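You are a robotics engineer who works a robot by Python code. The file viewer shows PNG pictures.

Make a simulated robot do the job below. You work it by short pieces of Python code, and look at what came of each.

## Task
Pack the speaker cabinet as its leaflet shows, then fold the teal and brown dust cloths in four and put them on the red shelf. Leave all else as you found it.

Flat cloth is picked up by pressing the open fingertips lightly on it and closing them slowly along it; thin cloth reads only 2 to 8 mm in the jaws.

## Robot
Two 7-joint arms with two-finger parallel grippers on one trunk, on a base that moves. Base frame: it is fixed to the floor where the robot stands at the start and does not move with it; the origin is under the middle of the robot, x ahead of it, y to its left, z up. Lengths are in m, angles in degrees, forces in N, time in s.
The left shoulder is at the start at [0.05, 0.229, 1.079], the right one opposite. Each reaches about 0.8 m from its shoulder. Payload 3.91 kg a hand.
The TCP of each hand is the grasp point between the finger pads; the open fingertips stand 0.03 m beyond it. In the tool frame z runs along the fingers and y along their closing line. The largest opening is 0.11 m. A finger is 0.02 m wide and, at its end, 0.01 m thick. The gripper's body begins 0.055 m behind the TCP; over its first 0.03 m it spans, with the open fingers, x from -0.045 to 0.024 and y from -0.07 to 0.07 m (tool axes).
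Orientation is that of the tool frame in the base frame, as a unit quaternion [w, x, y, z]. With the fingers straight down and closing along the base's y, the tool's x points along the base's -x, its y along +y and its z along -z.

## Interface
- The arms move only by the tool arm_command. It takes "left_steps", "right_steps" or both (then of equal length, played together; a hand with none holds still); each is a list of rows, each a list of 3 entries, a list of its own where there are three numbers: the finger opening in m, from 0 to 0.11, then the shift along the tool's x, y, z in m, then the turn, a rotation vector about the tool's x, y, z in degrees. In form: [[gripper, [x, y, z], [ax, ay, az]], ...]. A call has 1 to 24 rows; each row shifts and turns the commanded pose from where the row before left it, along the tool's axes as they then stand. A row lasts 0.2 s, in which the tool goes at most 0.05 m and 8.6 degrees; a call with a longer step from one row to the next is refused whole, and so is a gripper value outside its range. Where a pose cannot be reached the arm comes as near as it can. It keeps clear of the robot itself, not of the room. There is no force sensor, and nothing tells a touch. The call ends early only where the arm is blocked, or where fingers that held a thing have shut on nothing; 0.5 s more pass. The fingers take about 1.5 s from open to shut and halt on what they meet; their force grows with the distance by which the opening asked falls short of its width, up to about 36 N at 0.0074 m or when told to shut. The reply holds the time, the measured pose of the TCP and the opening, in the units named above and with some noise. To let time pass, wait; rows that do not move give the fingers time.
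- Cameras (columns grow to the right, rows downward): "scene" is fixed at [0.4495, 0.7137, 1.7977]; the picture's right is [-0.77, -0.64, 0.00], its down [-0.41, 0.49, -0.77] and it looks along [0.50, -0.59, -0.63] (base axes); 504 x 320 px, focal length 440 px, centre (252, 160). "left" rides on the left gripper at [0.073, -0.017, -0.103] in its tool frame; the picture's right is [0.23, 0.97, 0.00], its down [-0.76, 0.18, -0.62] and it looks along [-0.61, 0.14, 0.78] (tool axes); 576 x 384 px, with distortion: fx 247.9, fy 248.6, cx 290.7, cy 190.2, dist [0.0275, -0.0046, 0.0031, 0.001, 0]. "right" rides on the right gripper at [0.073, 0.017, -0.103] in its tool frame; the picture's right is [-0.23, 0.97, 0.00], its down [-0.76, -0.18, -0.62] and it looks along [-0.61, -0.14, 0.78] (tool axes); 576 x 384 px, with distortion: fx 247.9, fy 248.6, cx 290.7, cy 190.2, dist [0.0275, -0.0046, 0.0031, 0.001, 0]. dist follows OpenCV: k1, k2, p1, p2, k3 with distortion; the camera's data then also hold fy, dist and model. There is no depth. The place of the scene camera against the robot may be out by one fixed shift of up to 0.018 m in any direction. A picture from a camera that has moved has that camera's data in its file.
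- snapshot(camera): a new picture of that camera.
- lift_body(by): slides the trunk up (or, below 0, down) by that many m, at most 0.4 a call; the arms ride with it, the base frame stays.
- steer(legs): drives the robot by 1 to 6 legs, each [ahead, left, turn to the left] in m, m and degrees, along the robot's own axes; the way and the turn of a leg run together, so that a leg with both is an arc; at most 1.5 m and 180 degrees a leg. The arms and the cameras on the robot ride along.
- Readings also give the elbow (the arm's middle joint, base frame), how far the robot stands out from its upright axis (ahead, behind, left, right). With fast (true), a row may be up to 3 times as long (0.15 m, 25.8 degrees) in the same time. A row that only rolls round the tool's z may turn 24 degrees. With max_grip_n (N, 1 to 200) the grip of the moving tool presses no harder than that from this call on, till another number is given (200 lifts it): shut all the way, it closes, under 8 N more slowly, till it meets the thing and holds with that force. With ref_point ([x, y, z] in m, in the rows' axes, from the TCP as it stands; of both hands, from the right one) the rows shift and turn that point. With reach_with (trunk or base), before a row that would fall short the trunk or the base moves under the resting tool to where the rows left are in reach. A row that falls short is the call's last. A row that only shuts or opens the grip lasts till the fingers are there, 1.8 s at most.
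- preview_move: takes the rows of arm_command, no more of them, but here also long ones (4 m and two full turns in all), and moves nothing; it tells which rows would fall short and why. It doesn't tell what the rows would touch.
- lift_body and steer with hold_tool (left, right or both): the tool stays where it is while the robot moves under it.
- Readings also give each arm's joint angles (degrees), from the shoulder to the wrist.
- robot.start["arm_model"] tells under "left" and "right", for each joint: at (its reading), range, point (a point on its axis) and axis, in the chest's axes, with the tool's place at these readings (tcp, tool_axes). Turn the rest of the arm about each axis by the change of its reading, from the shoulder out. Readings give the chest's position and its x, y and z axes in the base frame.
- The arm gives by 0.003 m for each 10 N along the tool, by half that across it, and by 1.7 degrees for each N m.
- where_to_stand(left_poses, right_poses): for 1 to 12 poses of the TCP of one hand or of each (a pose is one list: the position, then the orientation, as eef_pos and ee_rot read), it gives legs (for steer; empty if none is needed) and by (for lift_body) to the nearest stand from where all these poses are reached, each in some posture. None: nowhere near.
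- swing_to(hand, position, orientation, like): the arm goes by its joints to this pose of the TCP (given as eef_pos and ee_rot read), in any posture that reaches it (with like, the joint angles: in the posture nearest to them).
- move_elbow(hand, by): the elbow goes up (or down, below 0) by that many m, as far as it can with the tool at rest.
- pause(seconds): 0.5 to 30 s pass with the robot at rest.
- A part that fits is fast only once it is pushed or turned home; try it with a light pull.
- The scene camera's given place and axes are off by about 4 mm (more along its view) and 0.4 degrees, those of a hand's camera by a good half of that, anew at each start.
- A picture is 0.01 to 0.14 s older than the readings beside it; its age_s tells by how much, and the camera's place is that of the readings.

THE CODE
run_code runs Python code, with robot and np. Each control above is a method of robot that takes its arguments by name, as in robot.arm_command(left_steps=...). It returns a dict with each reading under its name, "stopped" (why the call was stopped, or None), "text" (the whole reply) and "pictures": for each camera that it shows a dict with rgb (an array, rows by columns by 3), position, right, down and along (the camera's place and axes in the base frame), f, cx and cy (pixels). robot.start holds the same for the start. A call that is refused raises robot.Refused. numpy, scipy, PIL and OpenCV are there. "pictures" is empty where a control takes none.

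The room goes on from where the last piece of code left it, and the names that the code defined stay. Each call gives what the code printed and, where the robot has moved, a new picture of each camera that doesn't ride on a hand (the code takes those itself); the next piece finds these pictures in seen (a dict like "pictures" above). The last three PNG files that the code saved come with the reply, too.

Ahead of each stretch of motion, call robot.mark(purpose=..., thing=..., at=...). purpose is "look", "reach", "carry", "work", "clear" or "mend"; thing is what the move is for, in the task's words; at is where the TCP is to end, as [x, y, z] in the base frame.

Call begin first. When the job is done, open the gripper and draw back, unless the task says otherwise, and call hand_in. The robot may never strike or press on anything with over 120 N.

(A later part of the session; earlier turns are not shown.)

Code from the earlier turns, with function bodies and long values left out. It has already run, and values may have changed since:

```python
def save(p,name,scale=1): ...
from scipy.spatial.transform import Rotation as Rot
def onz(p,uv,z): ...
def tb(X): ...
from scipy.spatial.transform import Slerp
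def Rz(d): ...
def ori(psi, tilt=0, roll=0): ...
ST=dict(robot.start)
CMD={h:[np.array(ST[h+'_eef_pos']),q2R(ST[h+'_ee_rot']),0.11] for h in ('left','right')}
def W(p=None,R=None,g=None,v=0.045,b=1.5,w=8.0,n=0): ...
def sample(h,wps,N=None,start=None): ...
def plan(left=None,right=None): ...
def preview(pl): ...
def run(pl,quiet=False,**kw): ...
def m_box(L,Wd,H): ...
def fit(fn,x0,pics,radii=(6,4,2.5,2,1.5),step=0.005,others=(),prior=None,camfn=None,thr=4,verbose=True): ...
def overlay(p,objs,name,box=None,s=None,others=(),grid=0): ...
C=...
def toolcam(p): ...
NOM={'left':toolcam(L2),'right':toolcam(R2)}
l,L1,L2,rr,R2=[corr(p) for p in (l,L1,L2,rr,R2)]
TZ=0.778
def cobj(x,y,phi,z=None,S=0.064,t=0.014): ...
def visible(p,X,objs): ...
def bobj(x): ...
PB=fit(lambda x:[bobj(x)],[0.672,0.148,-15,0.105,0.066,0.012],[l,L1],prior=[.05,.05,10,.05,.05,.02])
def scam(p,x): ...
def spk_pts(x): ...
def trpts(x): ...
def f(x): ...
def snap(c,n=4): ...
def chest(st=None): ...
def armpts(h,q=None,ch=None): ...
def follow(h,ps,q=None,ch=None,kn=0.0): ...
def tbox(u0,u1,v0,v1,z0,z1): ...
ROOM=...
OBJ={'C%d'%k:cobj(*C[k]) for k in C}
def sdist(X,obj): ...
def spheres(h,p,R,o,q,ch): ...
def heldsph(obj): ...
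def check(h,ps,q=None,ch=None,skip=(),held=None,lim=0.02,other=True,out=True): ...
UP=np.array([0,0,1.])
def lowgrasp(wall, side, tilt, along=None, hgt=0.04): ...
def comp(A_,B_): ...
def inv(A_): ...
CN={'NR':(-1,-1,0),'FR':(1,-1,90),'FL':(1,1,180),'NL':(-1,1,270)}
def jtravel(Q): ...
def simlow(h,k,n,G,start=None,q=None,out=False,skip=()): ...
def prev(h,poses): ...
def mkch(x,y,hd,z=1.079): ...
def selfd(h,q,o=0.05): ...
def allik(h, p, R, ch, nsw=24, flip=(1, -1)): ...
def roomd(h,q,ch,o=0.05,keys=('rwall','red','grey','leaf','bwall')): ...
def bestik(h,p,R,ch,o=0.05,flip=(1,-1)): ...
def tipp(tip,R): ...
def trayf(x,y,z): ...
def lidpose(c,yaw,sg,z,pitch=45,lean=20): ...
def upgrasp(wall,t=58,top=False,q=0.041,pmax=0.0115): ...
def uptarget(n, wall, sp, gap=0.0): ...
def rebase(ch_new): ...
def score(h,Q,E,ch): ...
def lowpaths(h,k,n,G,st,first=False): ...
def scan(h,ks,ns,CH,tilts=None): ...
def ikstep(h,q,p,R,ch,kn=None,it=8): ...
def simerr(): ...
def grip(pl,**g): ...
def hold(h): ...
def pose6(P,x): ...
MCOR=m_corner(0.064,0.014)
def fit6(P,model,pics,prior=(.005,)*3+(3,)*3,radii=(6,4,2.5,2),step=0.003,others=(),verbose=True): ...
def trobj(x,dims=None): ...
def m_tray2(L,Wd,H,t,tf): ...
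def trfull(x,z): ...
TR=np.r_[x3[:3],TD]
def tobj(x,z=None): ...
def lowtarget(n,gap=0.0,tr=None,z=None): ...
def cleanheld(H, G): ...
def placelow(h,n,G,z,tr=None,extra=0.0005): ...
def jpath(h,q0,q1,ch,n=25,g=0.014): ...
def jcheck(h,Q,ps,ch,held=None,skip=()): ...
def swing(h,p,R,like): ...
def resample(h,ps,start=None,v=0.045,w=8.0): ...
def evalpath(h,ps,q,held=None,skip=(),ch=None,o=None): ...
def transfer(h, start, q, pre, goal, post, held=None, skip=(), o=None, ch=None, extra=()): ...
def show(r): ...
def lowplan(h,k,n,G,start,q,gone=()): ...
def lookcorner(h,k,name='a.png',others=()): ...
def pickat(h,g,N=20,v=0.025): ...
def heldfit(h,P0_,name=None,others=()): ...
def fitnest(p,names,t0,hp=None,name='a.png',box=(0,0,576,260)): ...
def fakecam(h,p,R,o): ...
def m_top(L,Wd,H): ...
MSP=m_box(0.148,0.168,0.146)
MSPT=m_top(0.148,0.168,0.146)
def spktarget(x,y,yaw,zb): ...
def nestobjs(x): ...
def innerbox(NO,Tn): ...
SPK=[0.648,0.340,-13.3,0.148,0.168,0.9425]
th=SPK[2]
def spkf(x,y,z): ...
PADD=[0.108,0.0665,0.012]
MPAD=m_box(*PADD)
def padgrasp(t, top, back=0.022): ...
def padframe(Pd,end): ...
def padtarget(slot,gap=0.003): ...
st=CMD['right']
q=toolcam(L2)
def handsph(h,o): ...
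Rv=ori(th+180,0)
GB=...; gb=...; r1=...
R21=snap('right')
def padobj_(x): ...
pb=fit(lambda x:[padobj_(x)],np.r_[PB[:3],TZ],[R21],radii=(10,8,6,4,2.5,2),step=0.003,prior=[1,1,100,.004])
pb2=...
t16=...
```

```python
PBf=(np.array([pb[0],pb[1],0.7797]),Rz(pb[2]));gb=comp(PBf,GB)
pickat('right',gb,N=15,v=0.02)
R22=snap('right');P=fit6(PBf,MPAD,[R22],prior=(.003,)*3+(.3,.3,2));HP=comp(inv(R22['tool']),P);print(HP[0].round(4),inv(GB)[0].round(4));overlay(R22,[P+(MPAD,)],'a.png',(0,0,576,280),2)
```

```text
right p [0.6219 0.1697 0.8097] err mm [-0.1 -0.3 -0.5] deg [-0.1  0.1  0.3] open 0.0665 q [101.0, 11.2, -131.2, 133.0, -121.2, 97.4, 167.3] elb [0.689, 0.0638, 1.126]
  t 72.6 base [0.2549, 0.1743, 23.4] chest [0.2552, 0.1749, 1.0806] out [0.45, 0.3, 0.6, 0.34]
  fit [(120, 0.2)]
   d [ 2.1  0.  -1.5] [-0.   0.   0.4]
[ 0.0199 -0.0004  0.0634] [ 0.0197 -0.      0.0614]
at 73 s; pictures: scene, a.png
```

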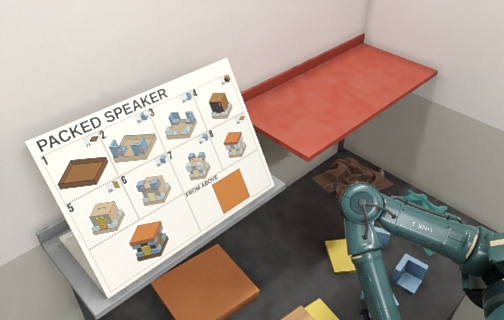

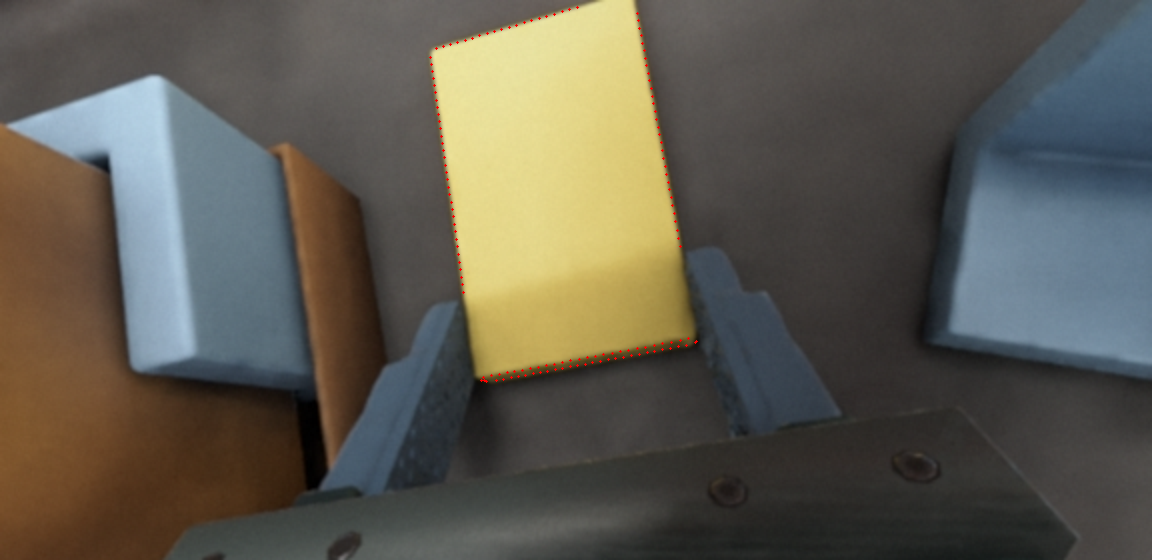

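```python
OBJ.pop('padB');HP=(0.5*(HP[0]+inv(GB)[0]),inv(GB)[1])
edge=Rv@(HP[0]+HP[1]@[0.054,0,0.012]);piv=Rv@(HP[0]+HP[1]@[-0.043,0,0.0093]);print(Rz(th).T@edge,Rz(th).T@piv)
cpt=spkf(-0.074,0,0.118);p_start=cpt-edge+Rz(th)@[-0.008,0,0]
wps=[W(gb[0]+[0,-0.008,0.05],v=0.03),W(spkf(-0.135,-0.17,0.17),Rot.from_rotvec(Rot.from_matrix(Rv@gb[1].T).as_rotvec()*0.75).as_matrix()@gb[1]),W(p_start+Rz(th)@[-0.012,-0.07,0],Rv),W(p_start,v=0.03)]
pl=plan(right=wps);check('right',[(p,R,0.0665) for p,R,g in pl['right']],held=HP+(MPAD,));print(preview(pl))
```

```text
[ 0.06698541  0.0001986  -0.09130742] [-0.00466613  0.0001986  -0.02586778]
  right n 11 ikerr 0.0000 margin [60. 24. 23.  2. 44. 12.  9.] qend [108.   1. -88. 102. -72.  89. 138.] {('NR', 'body'): (0.0158, 0), ('spk', 'held'): (0.008, 10)}
every row is in reach
at 73 s; pictures: scene
```

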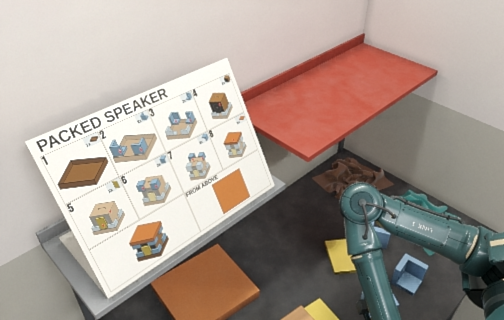

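```python
cpt=spkf(-0.074,0,0.146);p_start=cpt-edge+Rz(th)@[-0.008,0,0]
wps=[W(gb[0]+[0,-0.008,0.05],v=0.03),W(spkf(-0.125,-0.17,0.18),Rot.from_rotvec(Rot.from_matrix(Rv@gb[1].T).as_rotvec()*0.75).as_matrix()@gb[1]),W(p_start+Rz(th)@[-0.01,-0.07,0],Rv),W(p_start,v=0.03)]
pl=plan(right=wps);check('right',[(p,R,0.0665) for p,R,g in pl['right']],held=HP+(MPAD,));tx=preview(pl);print(tx)
robot.mark(purpose='carry',thing='yellow pad for the back',at=spkf(0.087,0,0.118).round(3).tolist())
if 'every' in tx:
    run(pl)
    R23=snap('right');L15=snap('left')
    P=fit6(comp(R23['tool'],HP),MPAD,[R23],prior=(.003,)*3+(1,3,1))
    overlay(R23,[P+(MPAD,),OBJ['spk']],'a.png',(0,0,576,280),2);overlay(L15,[P+(MPAD,),OBJ['spk']],'b.png',(100,0,400,200))
```

```text
right n 11 ikerr 0.0000 margin [58. 24. 23.  2. 44. 12.  9.] qend [111.   1. -85. 100. -69.  91. 137.] {('NR', 'body'): (0.0162, 0), ('spk', 'held'): (0.0051, 7)}
every row is in reach
  right p [0.5021 0.3743 1.0152] err mm [-0.9  0.2 -0.1] deg [-0.1  0.   0.2] open 0.0661 q [110.3, 0.8, -84.9, 99.6, -69.0, 91.8, 136.7] elb [0.6519, 0.1149, 1.1889]
  t 75.3 base [0.2549, 0.1743, 23.4] chest [0.255, 0.1746, 1.0796] out [0.45, 0.3, 0.6, 0.3]
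  fit [(105, 0.22)]
   d [-2.6  0.3 -1.3] [-0.6 -0.   0.1]
at 75 s; pictures: scene, a.png, b.png
```

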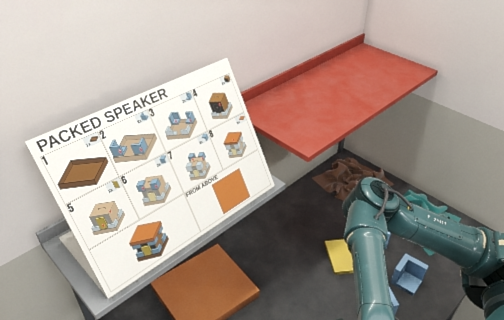

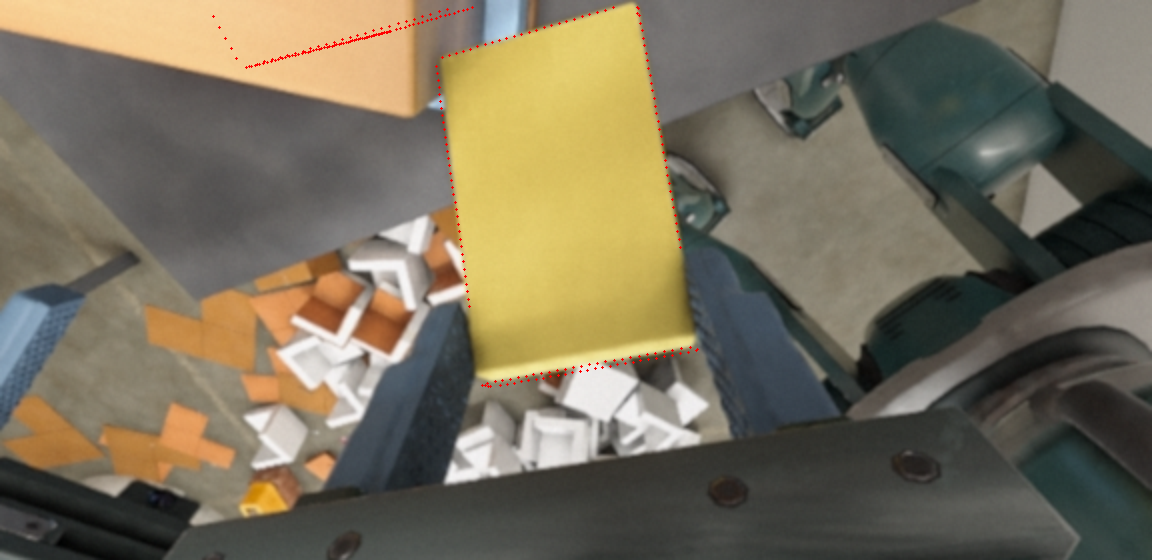

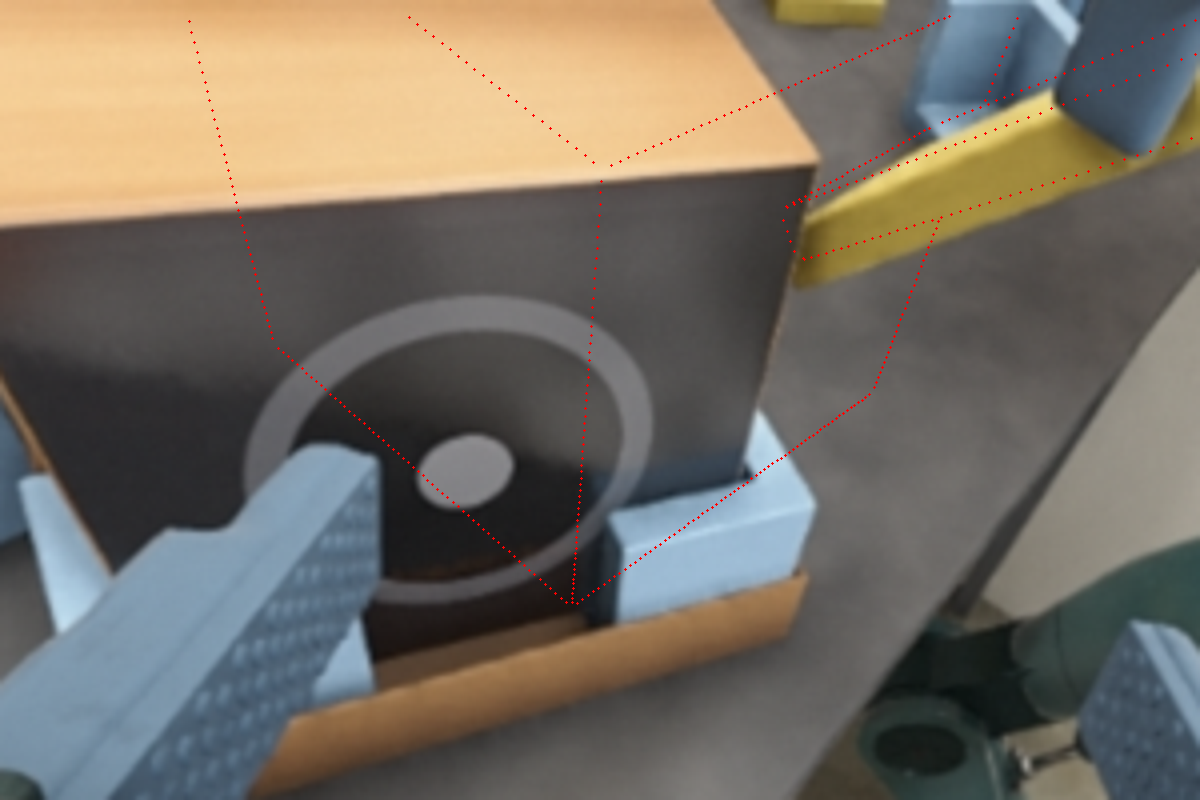

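```python
save(L15,'a.png',2)
for uv,z in(((305,40),0.939),((302,143),0.806),((297,157.5),0.773)): print(onz(L15,uv,z))
a_=onz(L15,(305,40),0.939);b_=onz(L15,(100,56),0.939);d_=b_-a_;yw=np.degrees(np.arctan2(d_[1],d_[0]))-90;c_=a_+Rz(yw)@[0.074,0.084,0];print(c_,yw)
def packobjs(x,z0=0.0):
    return [(np.array([x[0],x[1],x[3]+0.0185]),Rz(x[2]),MSP)]+[lowtarget(n,0.0015,x,x[3])+(MCOR,) for n in CN]+[tobj(x,x[3])]
pk=fit(packobjs,[c_[0],c_[1],yw,0.7735],[L15],radii=(8,6,4,3,2),step=0.004,prior=[.02,.02,5,.002]);print(pk.round(4))
overlay(L15,packobjs(pk)+[cobj(*C[8],0.773)],'b.png',(0,0,576,280),2)
print([tb(pk[[0,1,3]]+Rz(pk[2])@[sx*.095,sy*.105,0]).round(3) for sx in(-1,1) for sy in(-1,1)])
```

```text
[0.56511177 0.39461513 0.939     ]
[0.53477101 0.38467074 0.806     ]
[0.53367674 0.38504126 0.773     ]
[0.67442669 0.41874492 0.939     ] -36.17382440906686
  fit [(279, 0.65)]
[  0.6738   0.4202 -35.6036   0.7755]
[array([0.038, 0.835, 0.775]), array([0.142, 1.018, 0.775]), array([0.203, 0.742, 0.775]), array([0.307, 0.924, 0.775])]
at 75 s; pictures: a.png, b.png
```

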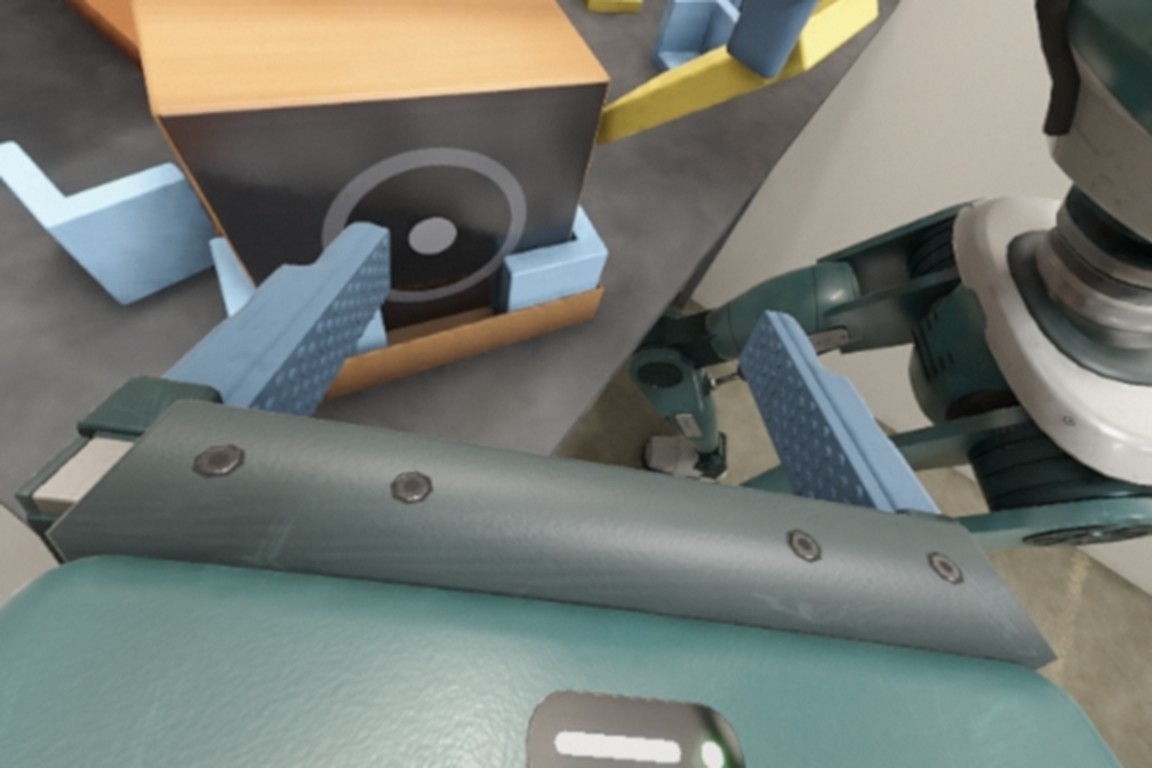

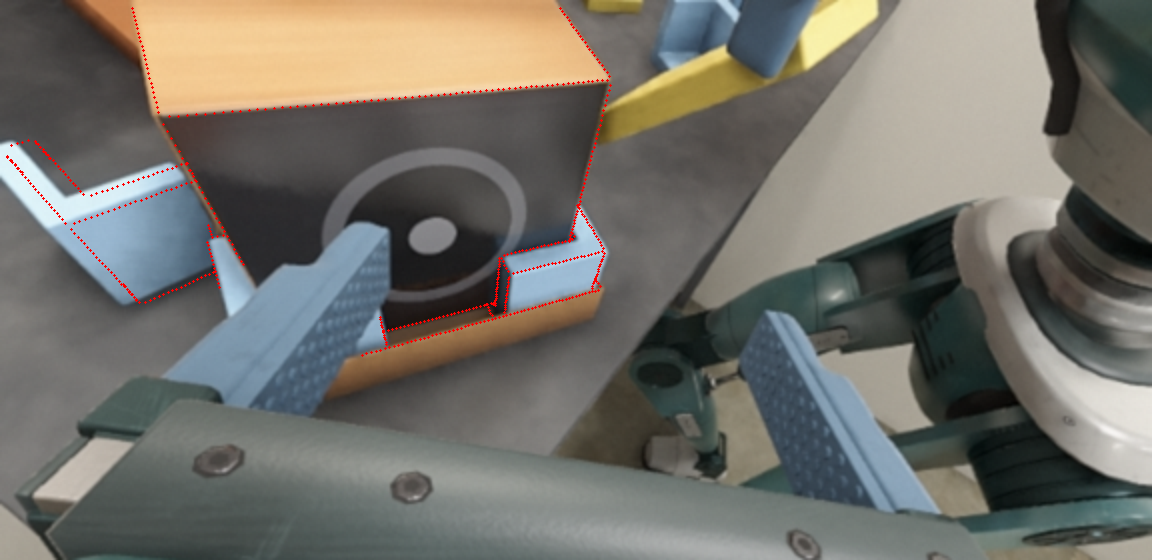

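```python
def dense(ps,start,k=3,smooth=False):
    P_=[tuple(start)]+list(ps);T=np.arange(len(P_));X=np.array([p[0] for p in P_]);sl=Slerp(T,Rot.from_matrix(np.array([p[1] for p in P_])));ts=np.arange(1,len(ps)*k+1)/k;out=[]
    for t in ts:
        w=np.clip(t+np.linspace(-1.3,1.3,7),0,T[-1]) if smooth else np.array([t])
        out.append((np.array([np.interp(w,T,X[:,j]).mean() for j in range(3)]),sl(w).mean().as_matrix(),P_[int(np.ceil(t))][2]))
    return out
def sweep(h,ps,start=None,held=None,o=None,skip=(),lim=0.02):
    # hand and load only, densely, along the plain and the corner-cut path
    start=start or CMD[h];res={};HX=None if held is None else heldsph(held)
    for sm in(False,True):
        for i,(p,R,g) in enumerate(dense(ps,start,3,sm)):
            S,N=handsph(h,g if o is None else o);X=S[:,:3]@R.T+p;r=S[:,3]
            if HX is not None: X=np.vstack([X,HX@R.T+p]);r=np.r_[r,np.zeros(len(HX))];N=N+['held']*len(HX)
            for k,ob in {**ROOM,**OBJ}.items():
                if k in skip: continue
                d=sdist(X,ob)-r;j=d.argmin();v=d[j];nm=N[j]
                if HX is not None and k in OBJ and np.linalg.norm(ob[0]-p)<0.35:
                    d2=sdist(heldsph(ob),comp((p,R),held[:2])+(held[2],)).min()
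                    if d2<v: v=d2;nm='held'
                if v<lim and v<res.get((k,nm),(9,))[0]: res[(k,nm)]=(round(float(v),4),round((i+1)/3,1))
    print('  sweep',h,len(ps),res);return res
print('earlier path:');sweep('right',pl['right'],start=(gb[0],gb[1],0),held=HP+(MPAD,),o=0.0665)
def setpack(x,y,yaw,ztop=0.9425):
    global SPK,th
    SPK=[x,y,yaw,0.148,0.168,ztop];th=yaw;TR[:3]=[x,y,yaw]
    OBJ['spk']=(np.array([x,y,ztop-0.146]),Rz(yaw),MSP);OBJ['handle']=(np.array([x,y,ztop]),Rz(yaw),m_box(0.006,0.066,0.015));OBJ['tray']=tobj(TR)
    for n in CN: OBJ[n]=lowtarget(n,0.001)+(MCOR,)
setpack(*pk[:3])
c8=fit(lambda x:[cobj(*x,0.7745)],C[8],[L15],radii=(8,6,4,3,2),step=0.003,others=[OBJ['spk'],OBJ['tray'],OBJ['NL']]);print(c8,C[8]);C[8]=list(c8);OBJ['C8']=cobj(*c8)
def pushpose(x,y,yaw,gap,tl=30):
    R=ori(yaw+90,-tl);return tipp(np.array([x,y,0.7745])+Rz(yaw)@[-0.014,0.084+gap+0.01*np.cos(np.radians(tl)),0.09],R)
pa=pushpose(*pk[:3],0.015);st=CMD['left']
r1=transfer('left',st,ST['left_joint angles'],[],W(pa[0]+Rz(pk[2])@[0,0.035,0.03],pa[1],0.08),[W(pa[0],v=0.025)],extra=[np.array([0,0.06,0.02])]);print(show(r1));sweep('left',r1['ps'])
tg=np.array([0.648,0.335,-12.5]);arc=[pushpose(*(pk[:3]+(tg-pk[:3])*s_),-0.003) for s_ in(0,.25,.5,.75,1)]
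p2=sample('left',[W(p,R,v=0.014) for p,R in arc],start=r1['ps'][-1]);check('left',p2,r1['Q'][-1],skip=('spk',));print(preview({'left':r1['ps']+p2}))
```

```text
earlier path:
  sweep right 11 {('table', 'held'): (0.0108, 0.3), ('NR', 'body'): (0.0061, 0.3), ('spk', 'held'): (-0.0038, 7.7)}
  fit [(131, 0.28)]
[   0.76991574    0.55195806 -105.8527091 ] [np.float64(0.7653744608323538), np.float64(0.5454337189711415), np.float64(-105.37961484778133)]
({'ok': False, 'cost': 10000, 'e': 0.014}, [88.0, -1.0, -100.0, 8.0, -61.0, 110.0, -138.0])
  sweep left 11 {('spk', 'finger'): (-0.0263, 5.3), ('C8', 'finger'): (0.0191, 11.0)}
  left n 9 ikerr 0.0002 margin [ 75.  31.  45.  24. 105.  10.  43.] qend [  95.   32. -102.   82.  -54.   75.  -82.] {('C8', 'finger'): (0.0193, 0), ('NL', 'finger'): (0.0161, 1), ('FL', 'finger'): (0.0161, 1), ('otherarm', 'upper'): (0.0341, 0), ('handle', 'body'): (-0.0025, 8), ('handle', 'finger'): (0.0066, 8), ('handle', 'flange'): (0.0118, 8)}
left hand would fall short: row 9 (row 9: the arm is stretched; short by 0.018 m and 5.0 degrees; another posture of the arm reaches the last pose; with reach_with the robot looks for a place from which the rows are in reach)
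at 75 s; pictures: scene
```

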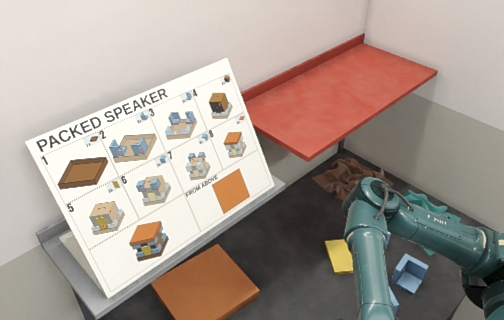

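```python
def pushpose(x,y,yaw,gap,tl=8):
    R=ori(yaw+90,-tl);return tipp(np.array([x,y,0.7745])+Rz(yaw)@[-0.014,0.084+gap+0.01*np.cos(np.radians(tl)),0.11],R)
pa=pushpose(*pk[:3],0.014)
wl=[W(pa[0]+Rz(pk[2])@[-0.02,0.025,0.095],pa[1],0.08,b=1),W(pa[0]+Rz(pk[2])@[0,0.005,0.03],v=0.03),W(pa[0],v=0.02)]
wr=[W(CMD['right'][0]+[-0.014,-0.008,0.004],v=0.012),W(CMD['right'][0]+[-0.03,-0.012,0.04],v=0.02)]
pl=plan(left=wl,right=wr);sweep('left',pl['left']);sweep('right',pl['right'],held=HP+(MPAD,),o=.0665);Q,E,_=check('left',pl['left'])
arc=[pushpose(*(pk[:3]+(tg-pk[:3])*s_),-0.004) for s_ in(0,.25,.5,.75,1)]
p2=sample('left',[W(p,R,v=0.014) for p,R in arc],start=pl['left'][-1]);check('left',p2,Q[-1],skip=('spk','handle'))
print(preview({'left':pl['left']+p2,'right':pl['right']+[pl['right'][-1]]*len(p2)}))
```

```text
sweep left 15 {('spk', 'finger'): (0.0142, 15.0)}
  sweep right 15 {('spk', 'held'): (-0.0027, 0.3)}
  left n 15 ikerr 0.0000 margin [ 58.  40.  30.  38. 105.  22.  54.] qend [ 105.   17. -117.   59.  -59.   83. -114.] {('spk', 'finger'): (0.0142, 14)}
  left n 9 ikerr 0.0000 margin [ 55.  41.  27.  52. 105.  34.  61.] qend [ 115.   23. -120.   92.  -59.   68.  -70.] {}
every row is in reach
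at 75 s; pictures: scene
```

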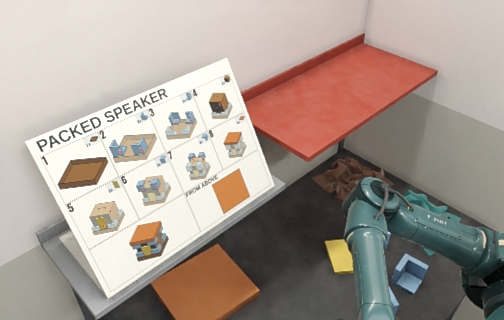

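```python
robot.mark(purpose='mend',thing='tray with the speaker, back to its place',at=arc[-1][0].round(3).tolist())
run(pl)
L16=snap('left')
pk2=fit(packobjs,pk,[L16],radii=(8,6,4,3,2),step=0.004,prior=[.02,.02,5,.002]);print(pk2.round(4))
overlay(L16,packobjs(pk2)+[cobj(*C[8],0.7745)],'a.png',(0,0,576,280),2)
```

```text
left p [0.727  0.5193 0.9135] err mm [-0.6 -0.1 -0.7] deg [ 0.   0.1 -0.1] open 0.0798 q [105.9, 16.6, -118.5, 59.2, -56.8, 81.7, -114.4] elb [0.4499, 0.5869, 1.1529]
  right p [0.4725 0.3622 1.0554] err mm [-0.5  0.1  0.1] deg [-0.  -0.1  0.2] open 0.0661 q [115.0, -0.2, -79.9, 100.8, -63.6, 94.4, 140.8] elb [0.6398, 0.1149, 1.2143]
  t 78.7 base [0.2549, 0.1743, 23.4] chest [0.2551, 0.1748, 1.0798] out [0.64, 0.3, 0.38, 0.3]
  fit [(55, 0.08)]
[  0.6735   0.4226 -37.0366   0.7746]
at 79 s; pictures: scene, a.png
```

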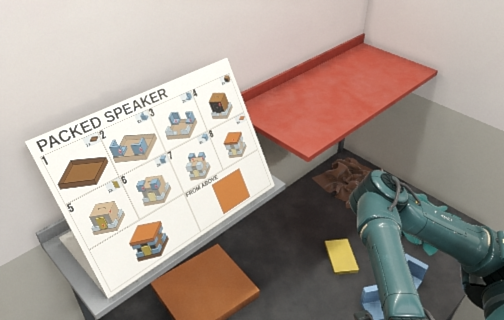

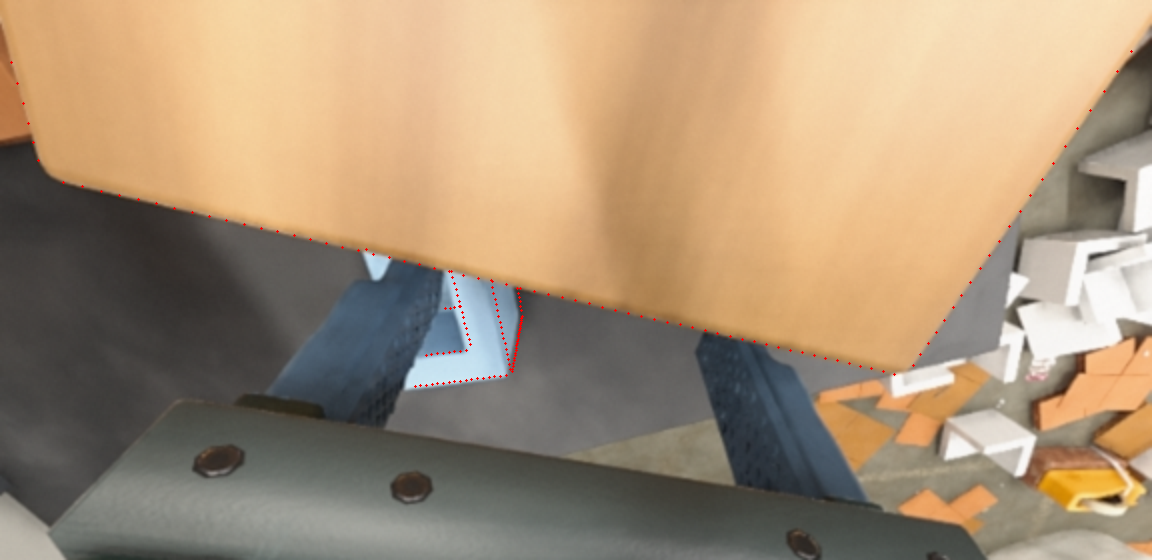

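```python
arc=[pushpose(*(pk2[:3]+(tg-pk2[:3])*s_),-0.004*min(1,s_*4)) for s_ in(0,.25,.5,.75,1)]
run(plan(left=[W(p,R,v=0.012) for p,R in arc]))
L17=snap('left');R24=snap('right')
pk3=fit(lambda x:[(np.array([x[0],x[1],x[3]+0.0185]),Rz(x[2]),MSPT)],np.r_[tg,0.7745],[L17],radii=(20,14,8,4,2),step=0.004,prior=[.03,.03,5,.002]);print(pk3.round(4))
overlay(L17,packobjs(pk3),'a.png',(0,0,576,280),2);overlay(R24,packobjs(pk3+[0,0,0,.004]),'b.png',(0,0,576,280),2)
```

```text
left p [0.6546 0.4307 0.9135] err mm [-0.1  0.8 -0.7] deg [-0.1  0.2 -0.2] open 0.0798 q [116.2, 21.8, -122.3, 91.6, -56.5, 66.6, -71.1] elb [0.417, 0.6029, 1.2]
  t 81.2 base [0.2549, 0.1743, 23.4] chest [0.2553, 0.175, 1.0794] out [0.54, 0.3, 0.4, 0.3]
  fit [(33, 0.12)]
[  0.6446   0.329  -16.1996   0.7745]
at 81 s; pictures: scene, a.png, b.png
```

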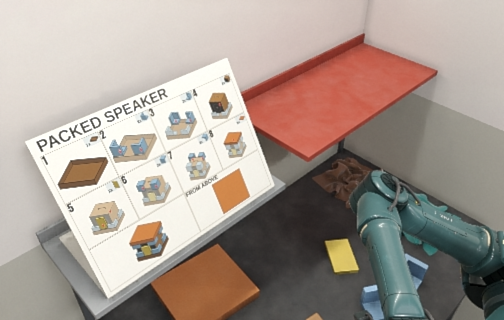

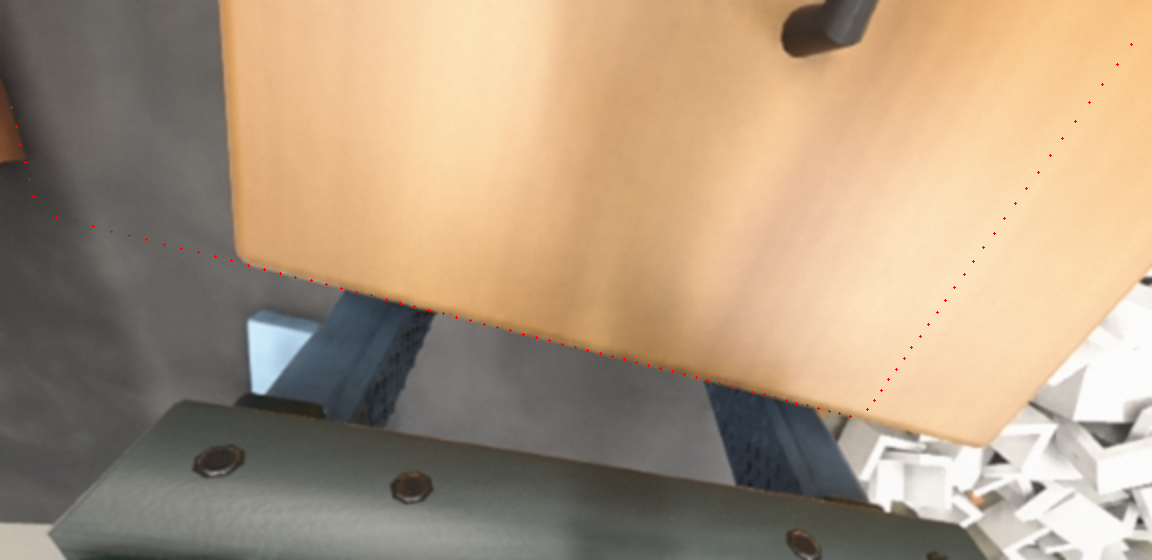

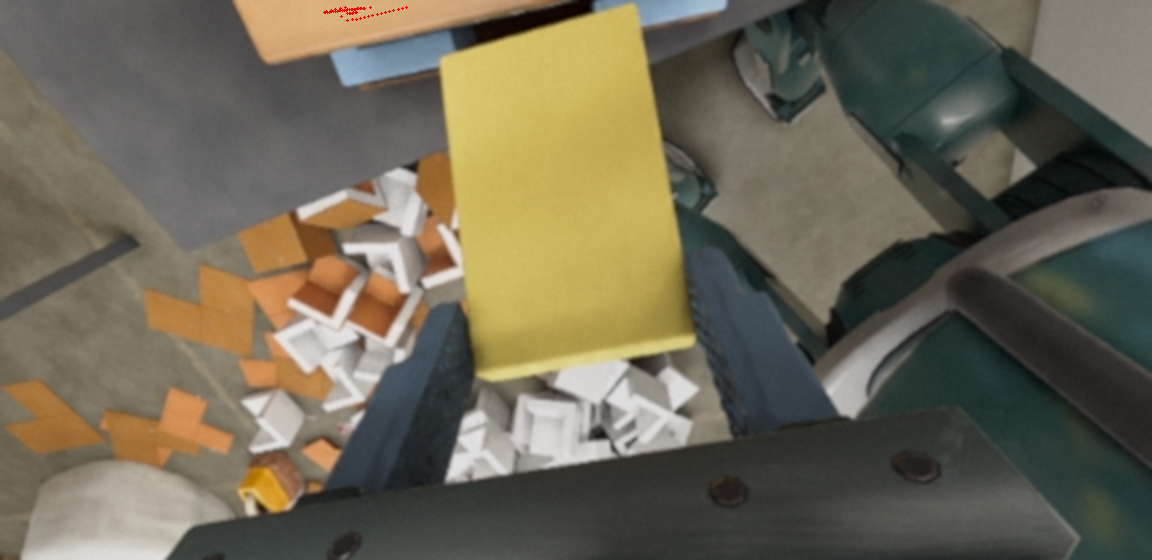

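```python
a_=onz(L17,(119,131),0.939);b_=onz(L17,(494,223),0.939);d_=a_-b_;yw=np.degrees(np.arctan2(d_[1],d_[0]));c_=(a_+b_)/2+Rz(yw)@[0,-0.084,0];print(c_,yw,np.linalg.norm(d_))
pk3=fit(lambda x:[(np.array([x[0],x[1],x[3]+0.0185]),Rz(x[2]),MSPT)],[c_[0],c_[1],yw,0.7745],[L17],radii=(8,4,2),step=0.004,prior=[.03,.03,5,.002]);print(pk3.round(4))
pk4=fit(packobjs,pk3+[0,0,0,.004],[R24],radii=(8,5,3,2),step=0.003,prior=[.01,.01,3,.002],others=[comp(R24['tool'],HP)+(MPAD,)]);print(pk4.round(4))
overlay(R24,packobjs(pk4),'b.png',(80,0,400,100),4)
print([tb(pk3[[0,1,3]]+Rz(pk3[2])@[sx*.095,sy*.105,0]).round(3) for sx in(-1,1) for sy in(-1,1)])
```

```text
[0.61684512 0.33652977 0.939     ] -15.76335417083078 0.1503748751015779
  fit [(53, 0.12)]
[  0.617    0.3363 -16.1667   0.776 ]
  fit [(156, 0.54)]
[  0.6154   0.3396 -17.2192   0.7783]
[array([0.013, 0.704, 0.776]), array([0.05 , 0.911, 0.776]), array([0.2  , 0.67 , 0.776]), array([0.237, 0.877, 0.776])]
at 81 s; pictures: b.png
```

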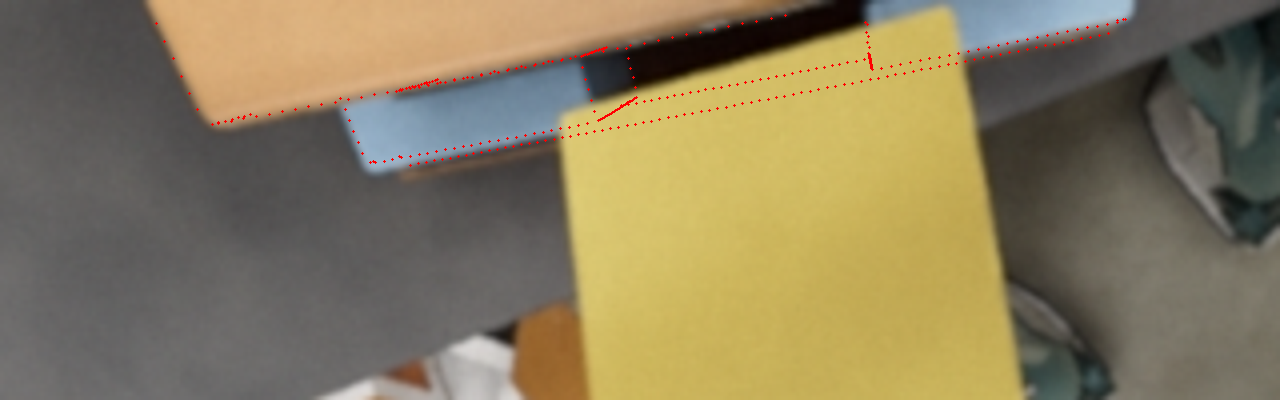

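```python
setpack(0.616,0.3385,-16.7)
GU8=upgrasp('Y',58,True);g8=comp(cobj(*C[8])[:2],GU8);st=CMD['left']
r1=transfer('left',st,ST['left_joint angles'],[W(st[0]+Rz(th)@[0,0.035,0.02],v=0.025),W(st[0]+Rz(th)@[0,0.10,0.04])],W(g8[0]+Rz(C[8][2]+90)@[-0.03,0,0.045],g8[1],0.084),[]);print(show(r1));sweep('left',r1['ps']);sweep('left',sample('left',[W(g8[0],v=.02)],start=r1['ps'][-1]),start=r1['ps'][-1])
Rv=ori(th+180,0);HPm=(comp(inv(R23['tool']),P)[0],HP[1]);print(HP[0],HPm[0])
edge=Rv@(HP[0]+HP[1]@[0.054,0,0.012]);piv=Rv@(HP[0]+HP[1]@[-0.043,0,0.0093])
cpt=spkf(-0.074,0,0.144);p_start=cpt-edge+Rz(th)@[-0.008,0,0];print(p_start,CMD['right'][0])
wr=[W(p_start+Rz(th)@[-0.006,0,0.035],Rv,v=0.02),W(p_start,v=0.015)]
pl=plan(left=r1['wps'],right=wr);sweep('right',pl['right'],held=HP+(MPAD,),o=.0665);check('right',pl['right']);print(preview(pl))
```

```text
({'ok': True, 'cost': 675, 'm': 8, 'c': {'spk': 0.018}, 'tr': 485, 'n': 16}, [90.0, 53.0, -108.0, 105.0, -133.0, 19.0, 43.0])
  sweep left 16 {('spk', 'finger'): (0.0044, 0.3)}
  sweep left 3 {('C8', 'finger'): (0.01, 3.0)}
[ 0.01980516 -0.0001986   0.06242795] [0.01717578 0.0001081  0.06372478]
[0.47324135 0.38112231 1.01330742] [0.47296486 0.36208079 1.05530742]
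  sweep right 16 {('spk', 'held'): (0.008, 16.0)}
  right n 16 ikerr 0.0000 margin [55. 19. 62. 44. 96. 21. 28.] qend [112.  -3. -85. 100. -68.  90. 144.] {}
every row is in reach
at 81 s; pictures: scene
```

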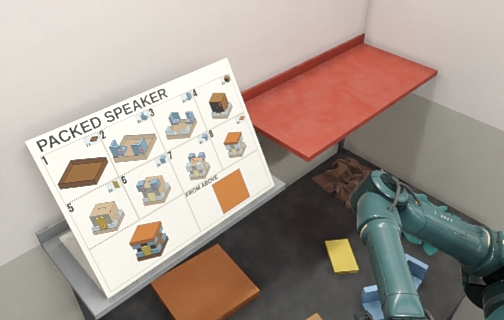

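```python
def upplan(h,k,n,wall,top,start,q,pre=None,t=58,gone=(),sp=None):
    G=upgrasp(wall,t,top);g=comp(cobj(*C[k])[:2],G);T=uptarget(n,wall,sp or SPK,0.004);a=comp(T,G)
    dd=C[k][2]+(0 if wall=='X' else 90);pp=g[0]+Rz(dd)@[-0.03,0,0.045]
    r1=transfer(h,start,q,pre or [],W(pp,g[1],0.084),[W(g[0],v=0.025)],skip=gone)
    if not r1['ok']: return r1,None
    outd=T[0]-np.r_[SPK[:2],T[0][2]];outd/=np.linalg.norm(outd)
    r2=transfer(h,r1['ps'][-1],r1['Q'][-1],[W(g[0]+0.09*UP,g=0.0)],W(a[0]+0.085*UP+0.01*outd,a[1]),[W(a[0]+0.01*UP,v=0.025)],held=inv(G)+(MCOR,),skip=gone+('C%d'%k,'table'),o=0.064,extra=[0.1*UP,0.1*UP+np.array([-.05,0,0])])
    return r1,r2
pre=[W(st[0]+Rz(th)@[0,0.035,0.02],v=0.025),W(st[0]+Rz(th)@[0,0.10,0.04])]
for top in(True,False):
    for n in CN:
        a,b=upplan('left',8,n,'Y',top,st,ST['left_joint angles'],pre,sp=[0.64,0.335,-15,.148,.168,.9425]);print(top,n,show(a),b and show(b))
```

```text
True NR ({'ok': True, 'cost': 696, 'm': 9, 'c': {'C8': 0.01, 'spk': 0.019}, 'tr': 507, 'n': 18}, [81.0, 46.0, -105.0, 96.0, -140.0, 17.0, 47.0]) ({'ok': False, 'cost': 1326, 'm': 32, 'c': {'spk': -0.022, 'handle': 0.002}, 'tr': 396, 'n': 21}, [114.0, 28.0, -105.0, 108.0, -42.0, 63.0, 118.0])
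True FR ({'ok': True, 'cost': 696, 'm': 9, 'c': {'C8': 0.01, 'spk': 0.019}, 'tr': 507, 'n': 18}, [81.0, 46.0, -105.0, 96.0, -140.0, 17.0, 47.0]) ({'ok': True, 'cost': 958, 'm': 18, 'c': {'spk': -0.001}, 'tr': 498, 'n': 28}, [127.0, 9.0, -111.0, 112.0, -92.0, 50.0, -111.0])
True FL ({'ok': True, 'cost': 696, 'm': 9, 'c': {'C8': 0.01, 'spk': 0.019}, 'tr': 507, 'n': 18}, [81.0, 46.0, -105.0, 96.0, -140.0, 17.0, 47.0]) ({'ok': True, 'cost': 654, 'm': 16, 'c': {'spk': 0.008}, 'tr': 454, 'n': 20}, [123.0, -7.0, -119.0, 78.0, -76.0, 88.0, -54.0])
True NL ({'ok': True, 'cost': 696, 'm': 9, 'c': {'C8': 0.01, 'spk': 0.019}, 'tr': 507, 'n': 18}, [81.0, 46.0, -105.0, 96.0, -140.0, 17.0, 47.0]) ({'ok': False, 'cost': 1225, 'm': 4, 'c': {'spk': -0.019, 'handle': 0.008}, 'tr': 428, 'n': 17}, [124.0, 0.0, -131.0, 72.0, -36.0, 101.0, 11.0])
False NR ({'ok': True, 'cost': 560, 'm': 14, 'c': {'table': 0.027, 'C8': 0.01, 'spk': 0.018}, 'tr': 360, 'n': 20}, [87.0, 45.0, -113.0, 96.0, -149.0, 14.0, -119.0]) ({'ok': False, 'cost': 1335, 'm': 19, 'c': {'spk': -0.022, 'handle': 0.002}, 'tr': 405, 'n': 21}, [126.0, 23.0, -120.0, 108.0, -28.0, 56.0, -74.0])
False FR ({'ok': True, 'cost': 560, 'm': 14, 'c': {'table': 0.027, 'C8': 0.01, 'spk': 0.018}, 'tr': 360, 'n': 20}, [87.0, 45.0, -113.0, 96.0, -149.0, 14.0, -119.0]) ({'ok': True, 'cost': 957, 'm': 25, 'c': {'spk': -0.001}, 'tr': 497, 'n': 28}, [91.0, 12.0, -78.0, 112.0, -112.0, 85.0, 61.0])
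False FL ({'ok': True, 'cost': 560, 'm': 14, 'c': {'table': 0.027, 'C8': 0.01, 'spk': 0.018}, 'tr': 360, 'n': 20}, [87.0, 45.0, -113.0, 96.0, -149.0, 14.0, -119.0]) ({'ok': False, 'cost': 10000, 'e': 0.137}, [45.0, -22.0, -32.0, 89.0, -35.0, -114.0, -116.0])
False NL ({'ok': True, 'cost': 560, 'm': 14, 'c': {'table': 0.027, 'C8': 0.01, 'spk': 0.018}, 'tr': 360, 'n': 20}, [87.0, 45.0, -113.0, 96.0, -149.0, 14.0, -119.0]) ({'ok': False, 'cost': 1321, 'm': 3, 'c': {'spk': -0.019, 'handle': 0.008}, 'tr': 500, 'n': 17}, [118.0, 5.0, -121.0, 72.0, -45.0, 105.0, -164.0])
at 81 s; pictures: none, as the robot has not moved
```

```python
robot.mark(purpose='carry',thing='yellow pad for the back',at=spkf(0.087,0,0.118).round(3).tolist())
run(pl)
R25=snap('right');hp=comp(R25['tool'],HP)+(MPAD,)
pk5=fit(packobjs,[0.616,0.3385,-16.7,0.778],[R25],radii=(8,5,3,2),step=0.003,prior=[.01,.01,3,.002],others=[hp]);print(pk5.round(4))
overlay(R25,packobjs(pk5)+[hp],'a.png',(0,0,576,280),2)
L18=snap('left');overlay(L18,packobjs(pk5-[0,0,0,.004])+[cobj(*C[8],0.774)],'b.png',(0,0,576,280),2)
```

```text
left p [0.7132 0.5351 0.8791] err mm [-0.6  0.5 -0.8] deg [-0.1 -0.1  0.1] open 0.0836 q [115.8, 39.2, -145.8, 105.3, -27.1, -13.2, -42.6] elb [0.3461, 0.668, 1.1739]
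  right p [0.4725 0.3812 1.0133] err mm [-0.7  0.1 -0. ] deg [-0.2  0.   0.3] open 0.0661 q [111.8, -3.0, -85.1, 99.9, -67.8, 89.8, 143.7] elb [0.64, 0.1319, 1.197]
  t 85.0 base [0.2549, 0.1743, 23.4] chest [0.2552, 0.1748, 1.0807] out [0.62, 0.3, 0.49, 0.3]
  fit [(199, 0.47)]
[  0.6156   0.3392 -17.6142   0.7774]
at 85 s; pictures: scene, a.png, b.png
```

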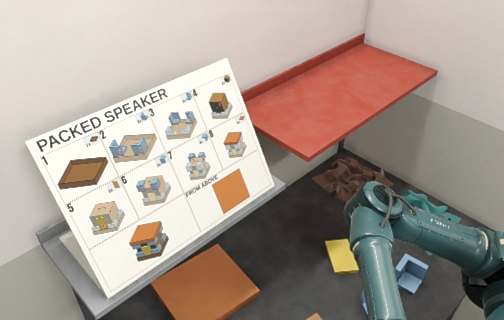

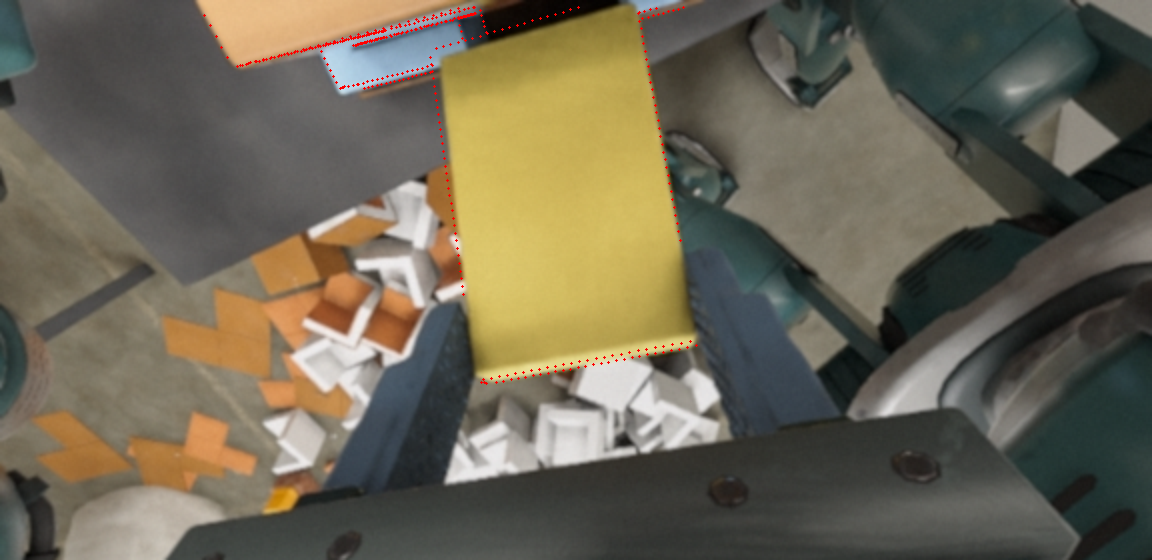

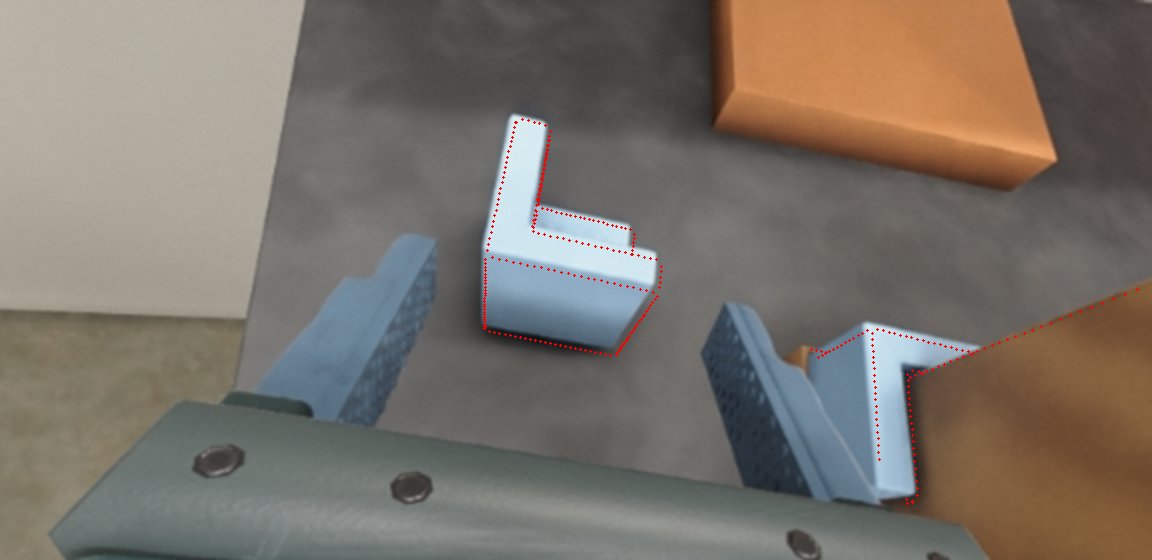

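```python
setpack(0.6156,0.3392,-17.3);Rv=ori(th+180,0);piv=Rv@(HP[0]+HP[1]@[-0.043,0,0.0093]);Lp=0.096
cpt=spkf(-0.074,0,0.1425)
wps=[W(cpt+Rz(th)@[-Lp*np.sin(a_),0,Lp*np.cos(a_)+0.004*(1-a_/0.8)]-piv,Rv,v=0.011) for a_ in np.radians([46,37,28,19,10,3.2])]
pl=plan(right=wps);pl['right']=[(CMD['right'][0],CMD['right'][1],0.0)]+pl['right'];print(len(pl['right']));sweep('right',pl['right'],o=.0665);print(preview(pl))
robot.mark(purpose='work',thing='yellow pad, turned upright in the fingers',at=pl['right'][-1][0].round(3).tolist())
run(pl,max_grip_n=3)
R26=snap('right');L19=snap('left');save(R26,'a.png',2);save(L19,'b.png',2)
```

```text
9
  sweep right 9 {}
every row is in reach
  right p [0.5434 0.3606 1.0458] err mm [-0.8 -0.6 -0.1] deg [-0.1  0.1  0.1] open 0.0672 q [112.4, 6.3, -84.1, 97.0, -66.7, 95.1, 133.8] elb [0.6599, 0.0858, 1.2011]
  t 87.2 base [0.2549, 0.1743, 23.4] chest [0.2552, 0.1748, 1.0807] out [0.62, 0.3, 0.49, 0.3]
at 87 s; pictures: scene, a.png, b.png
```

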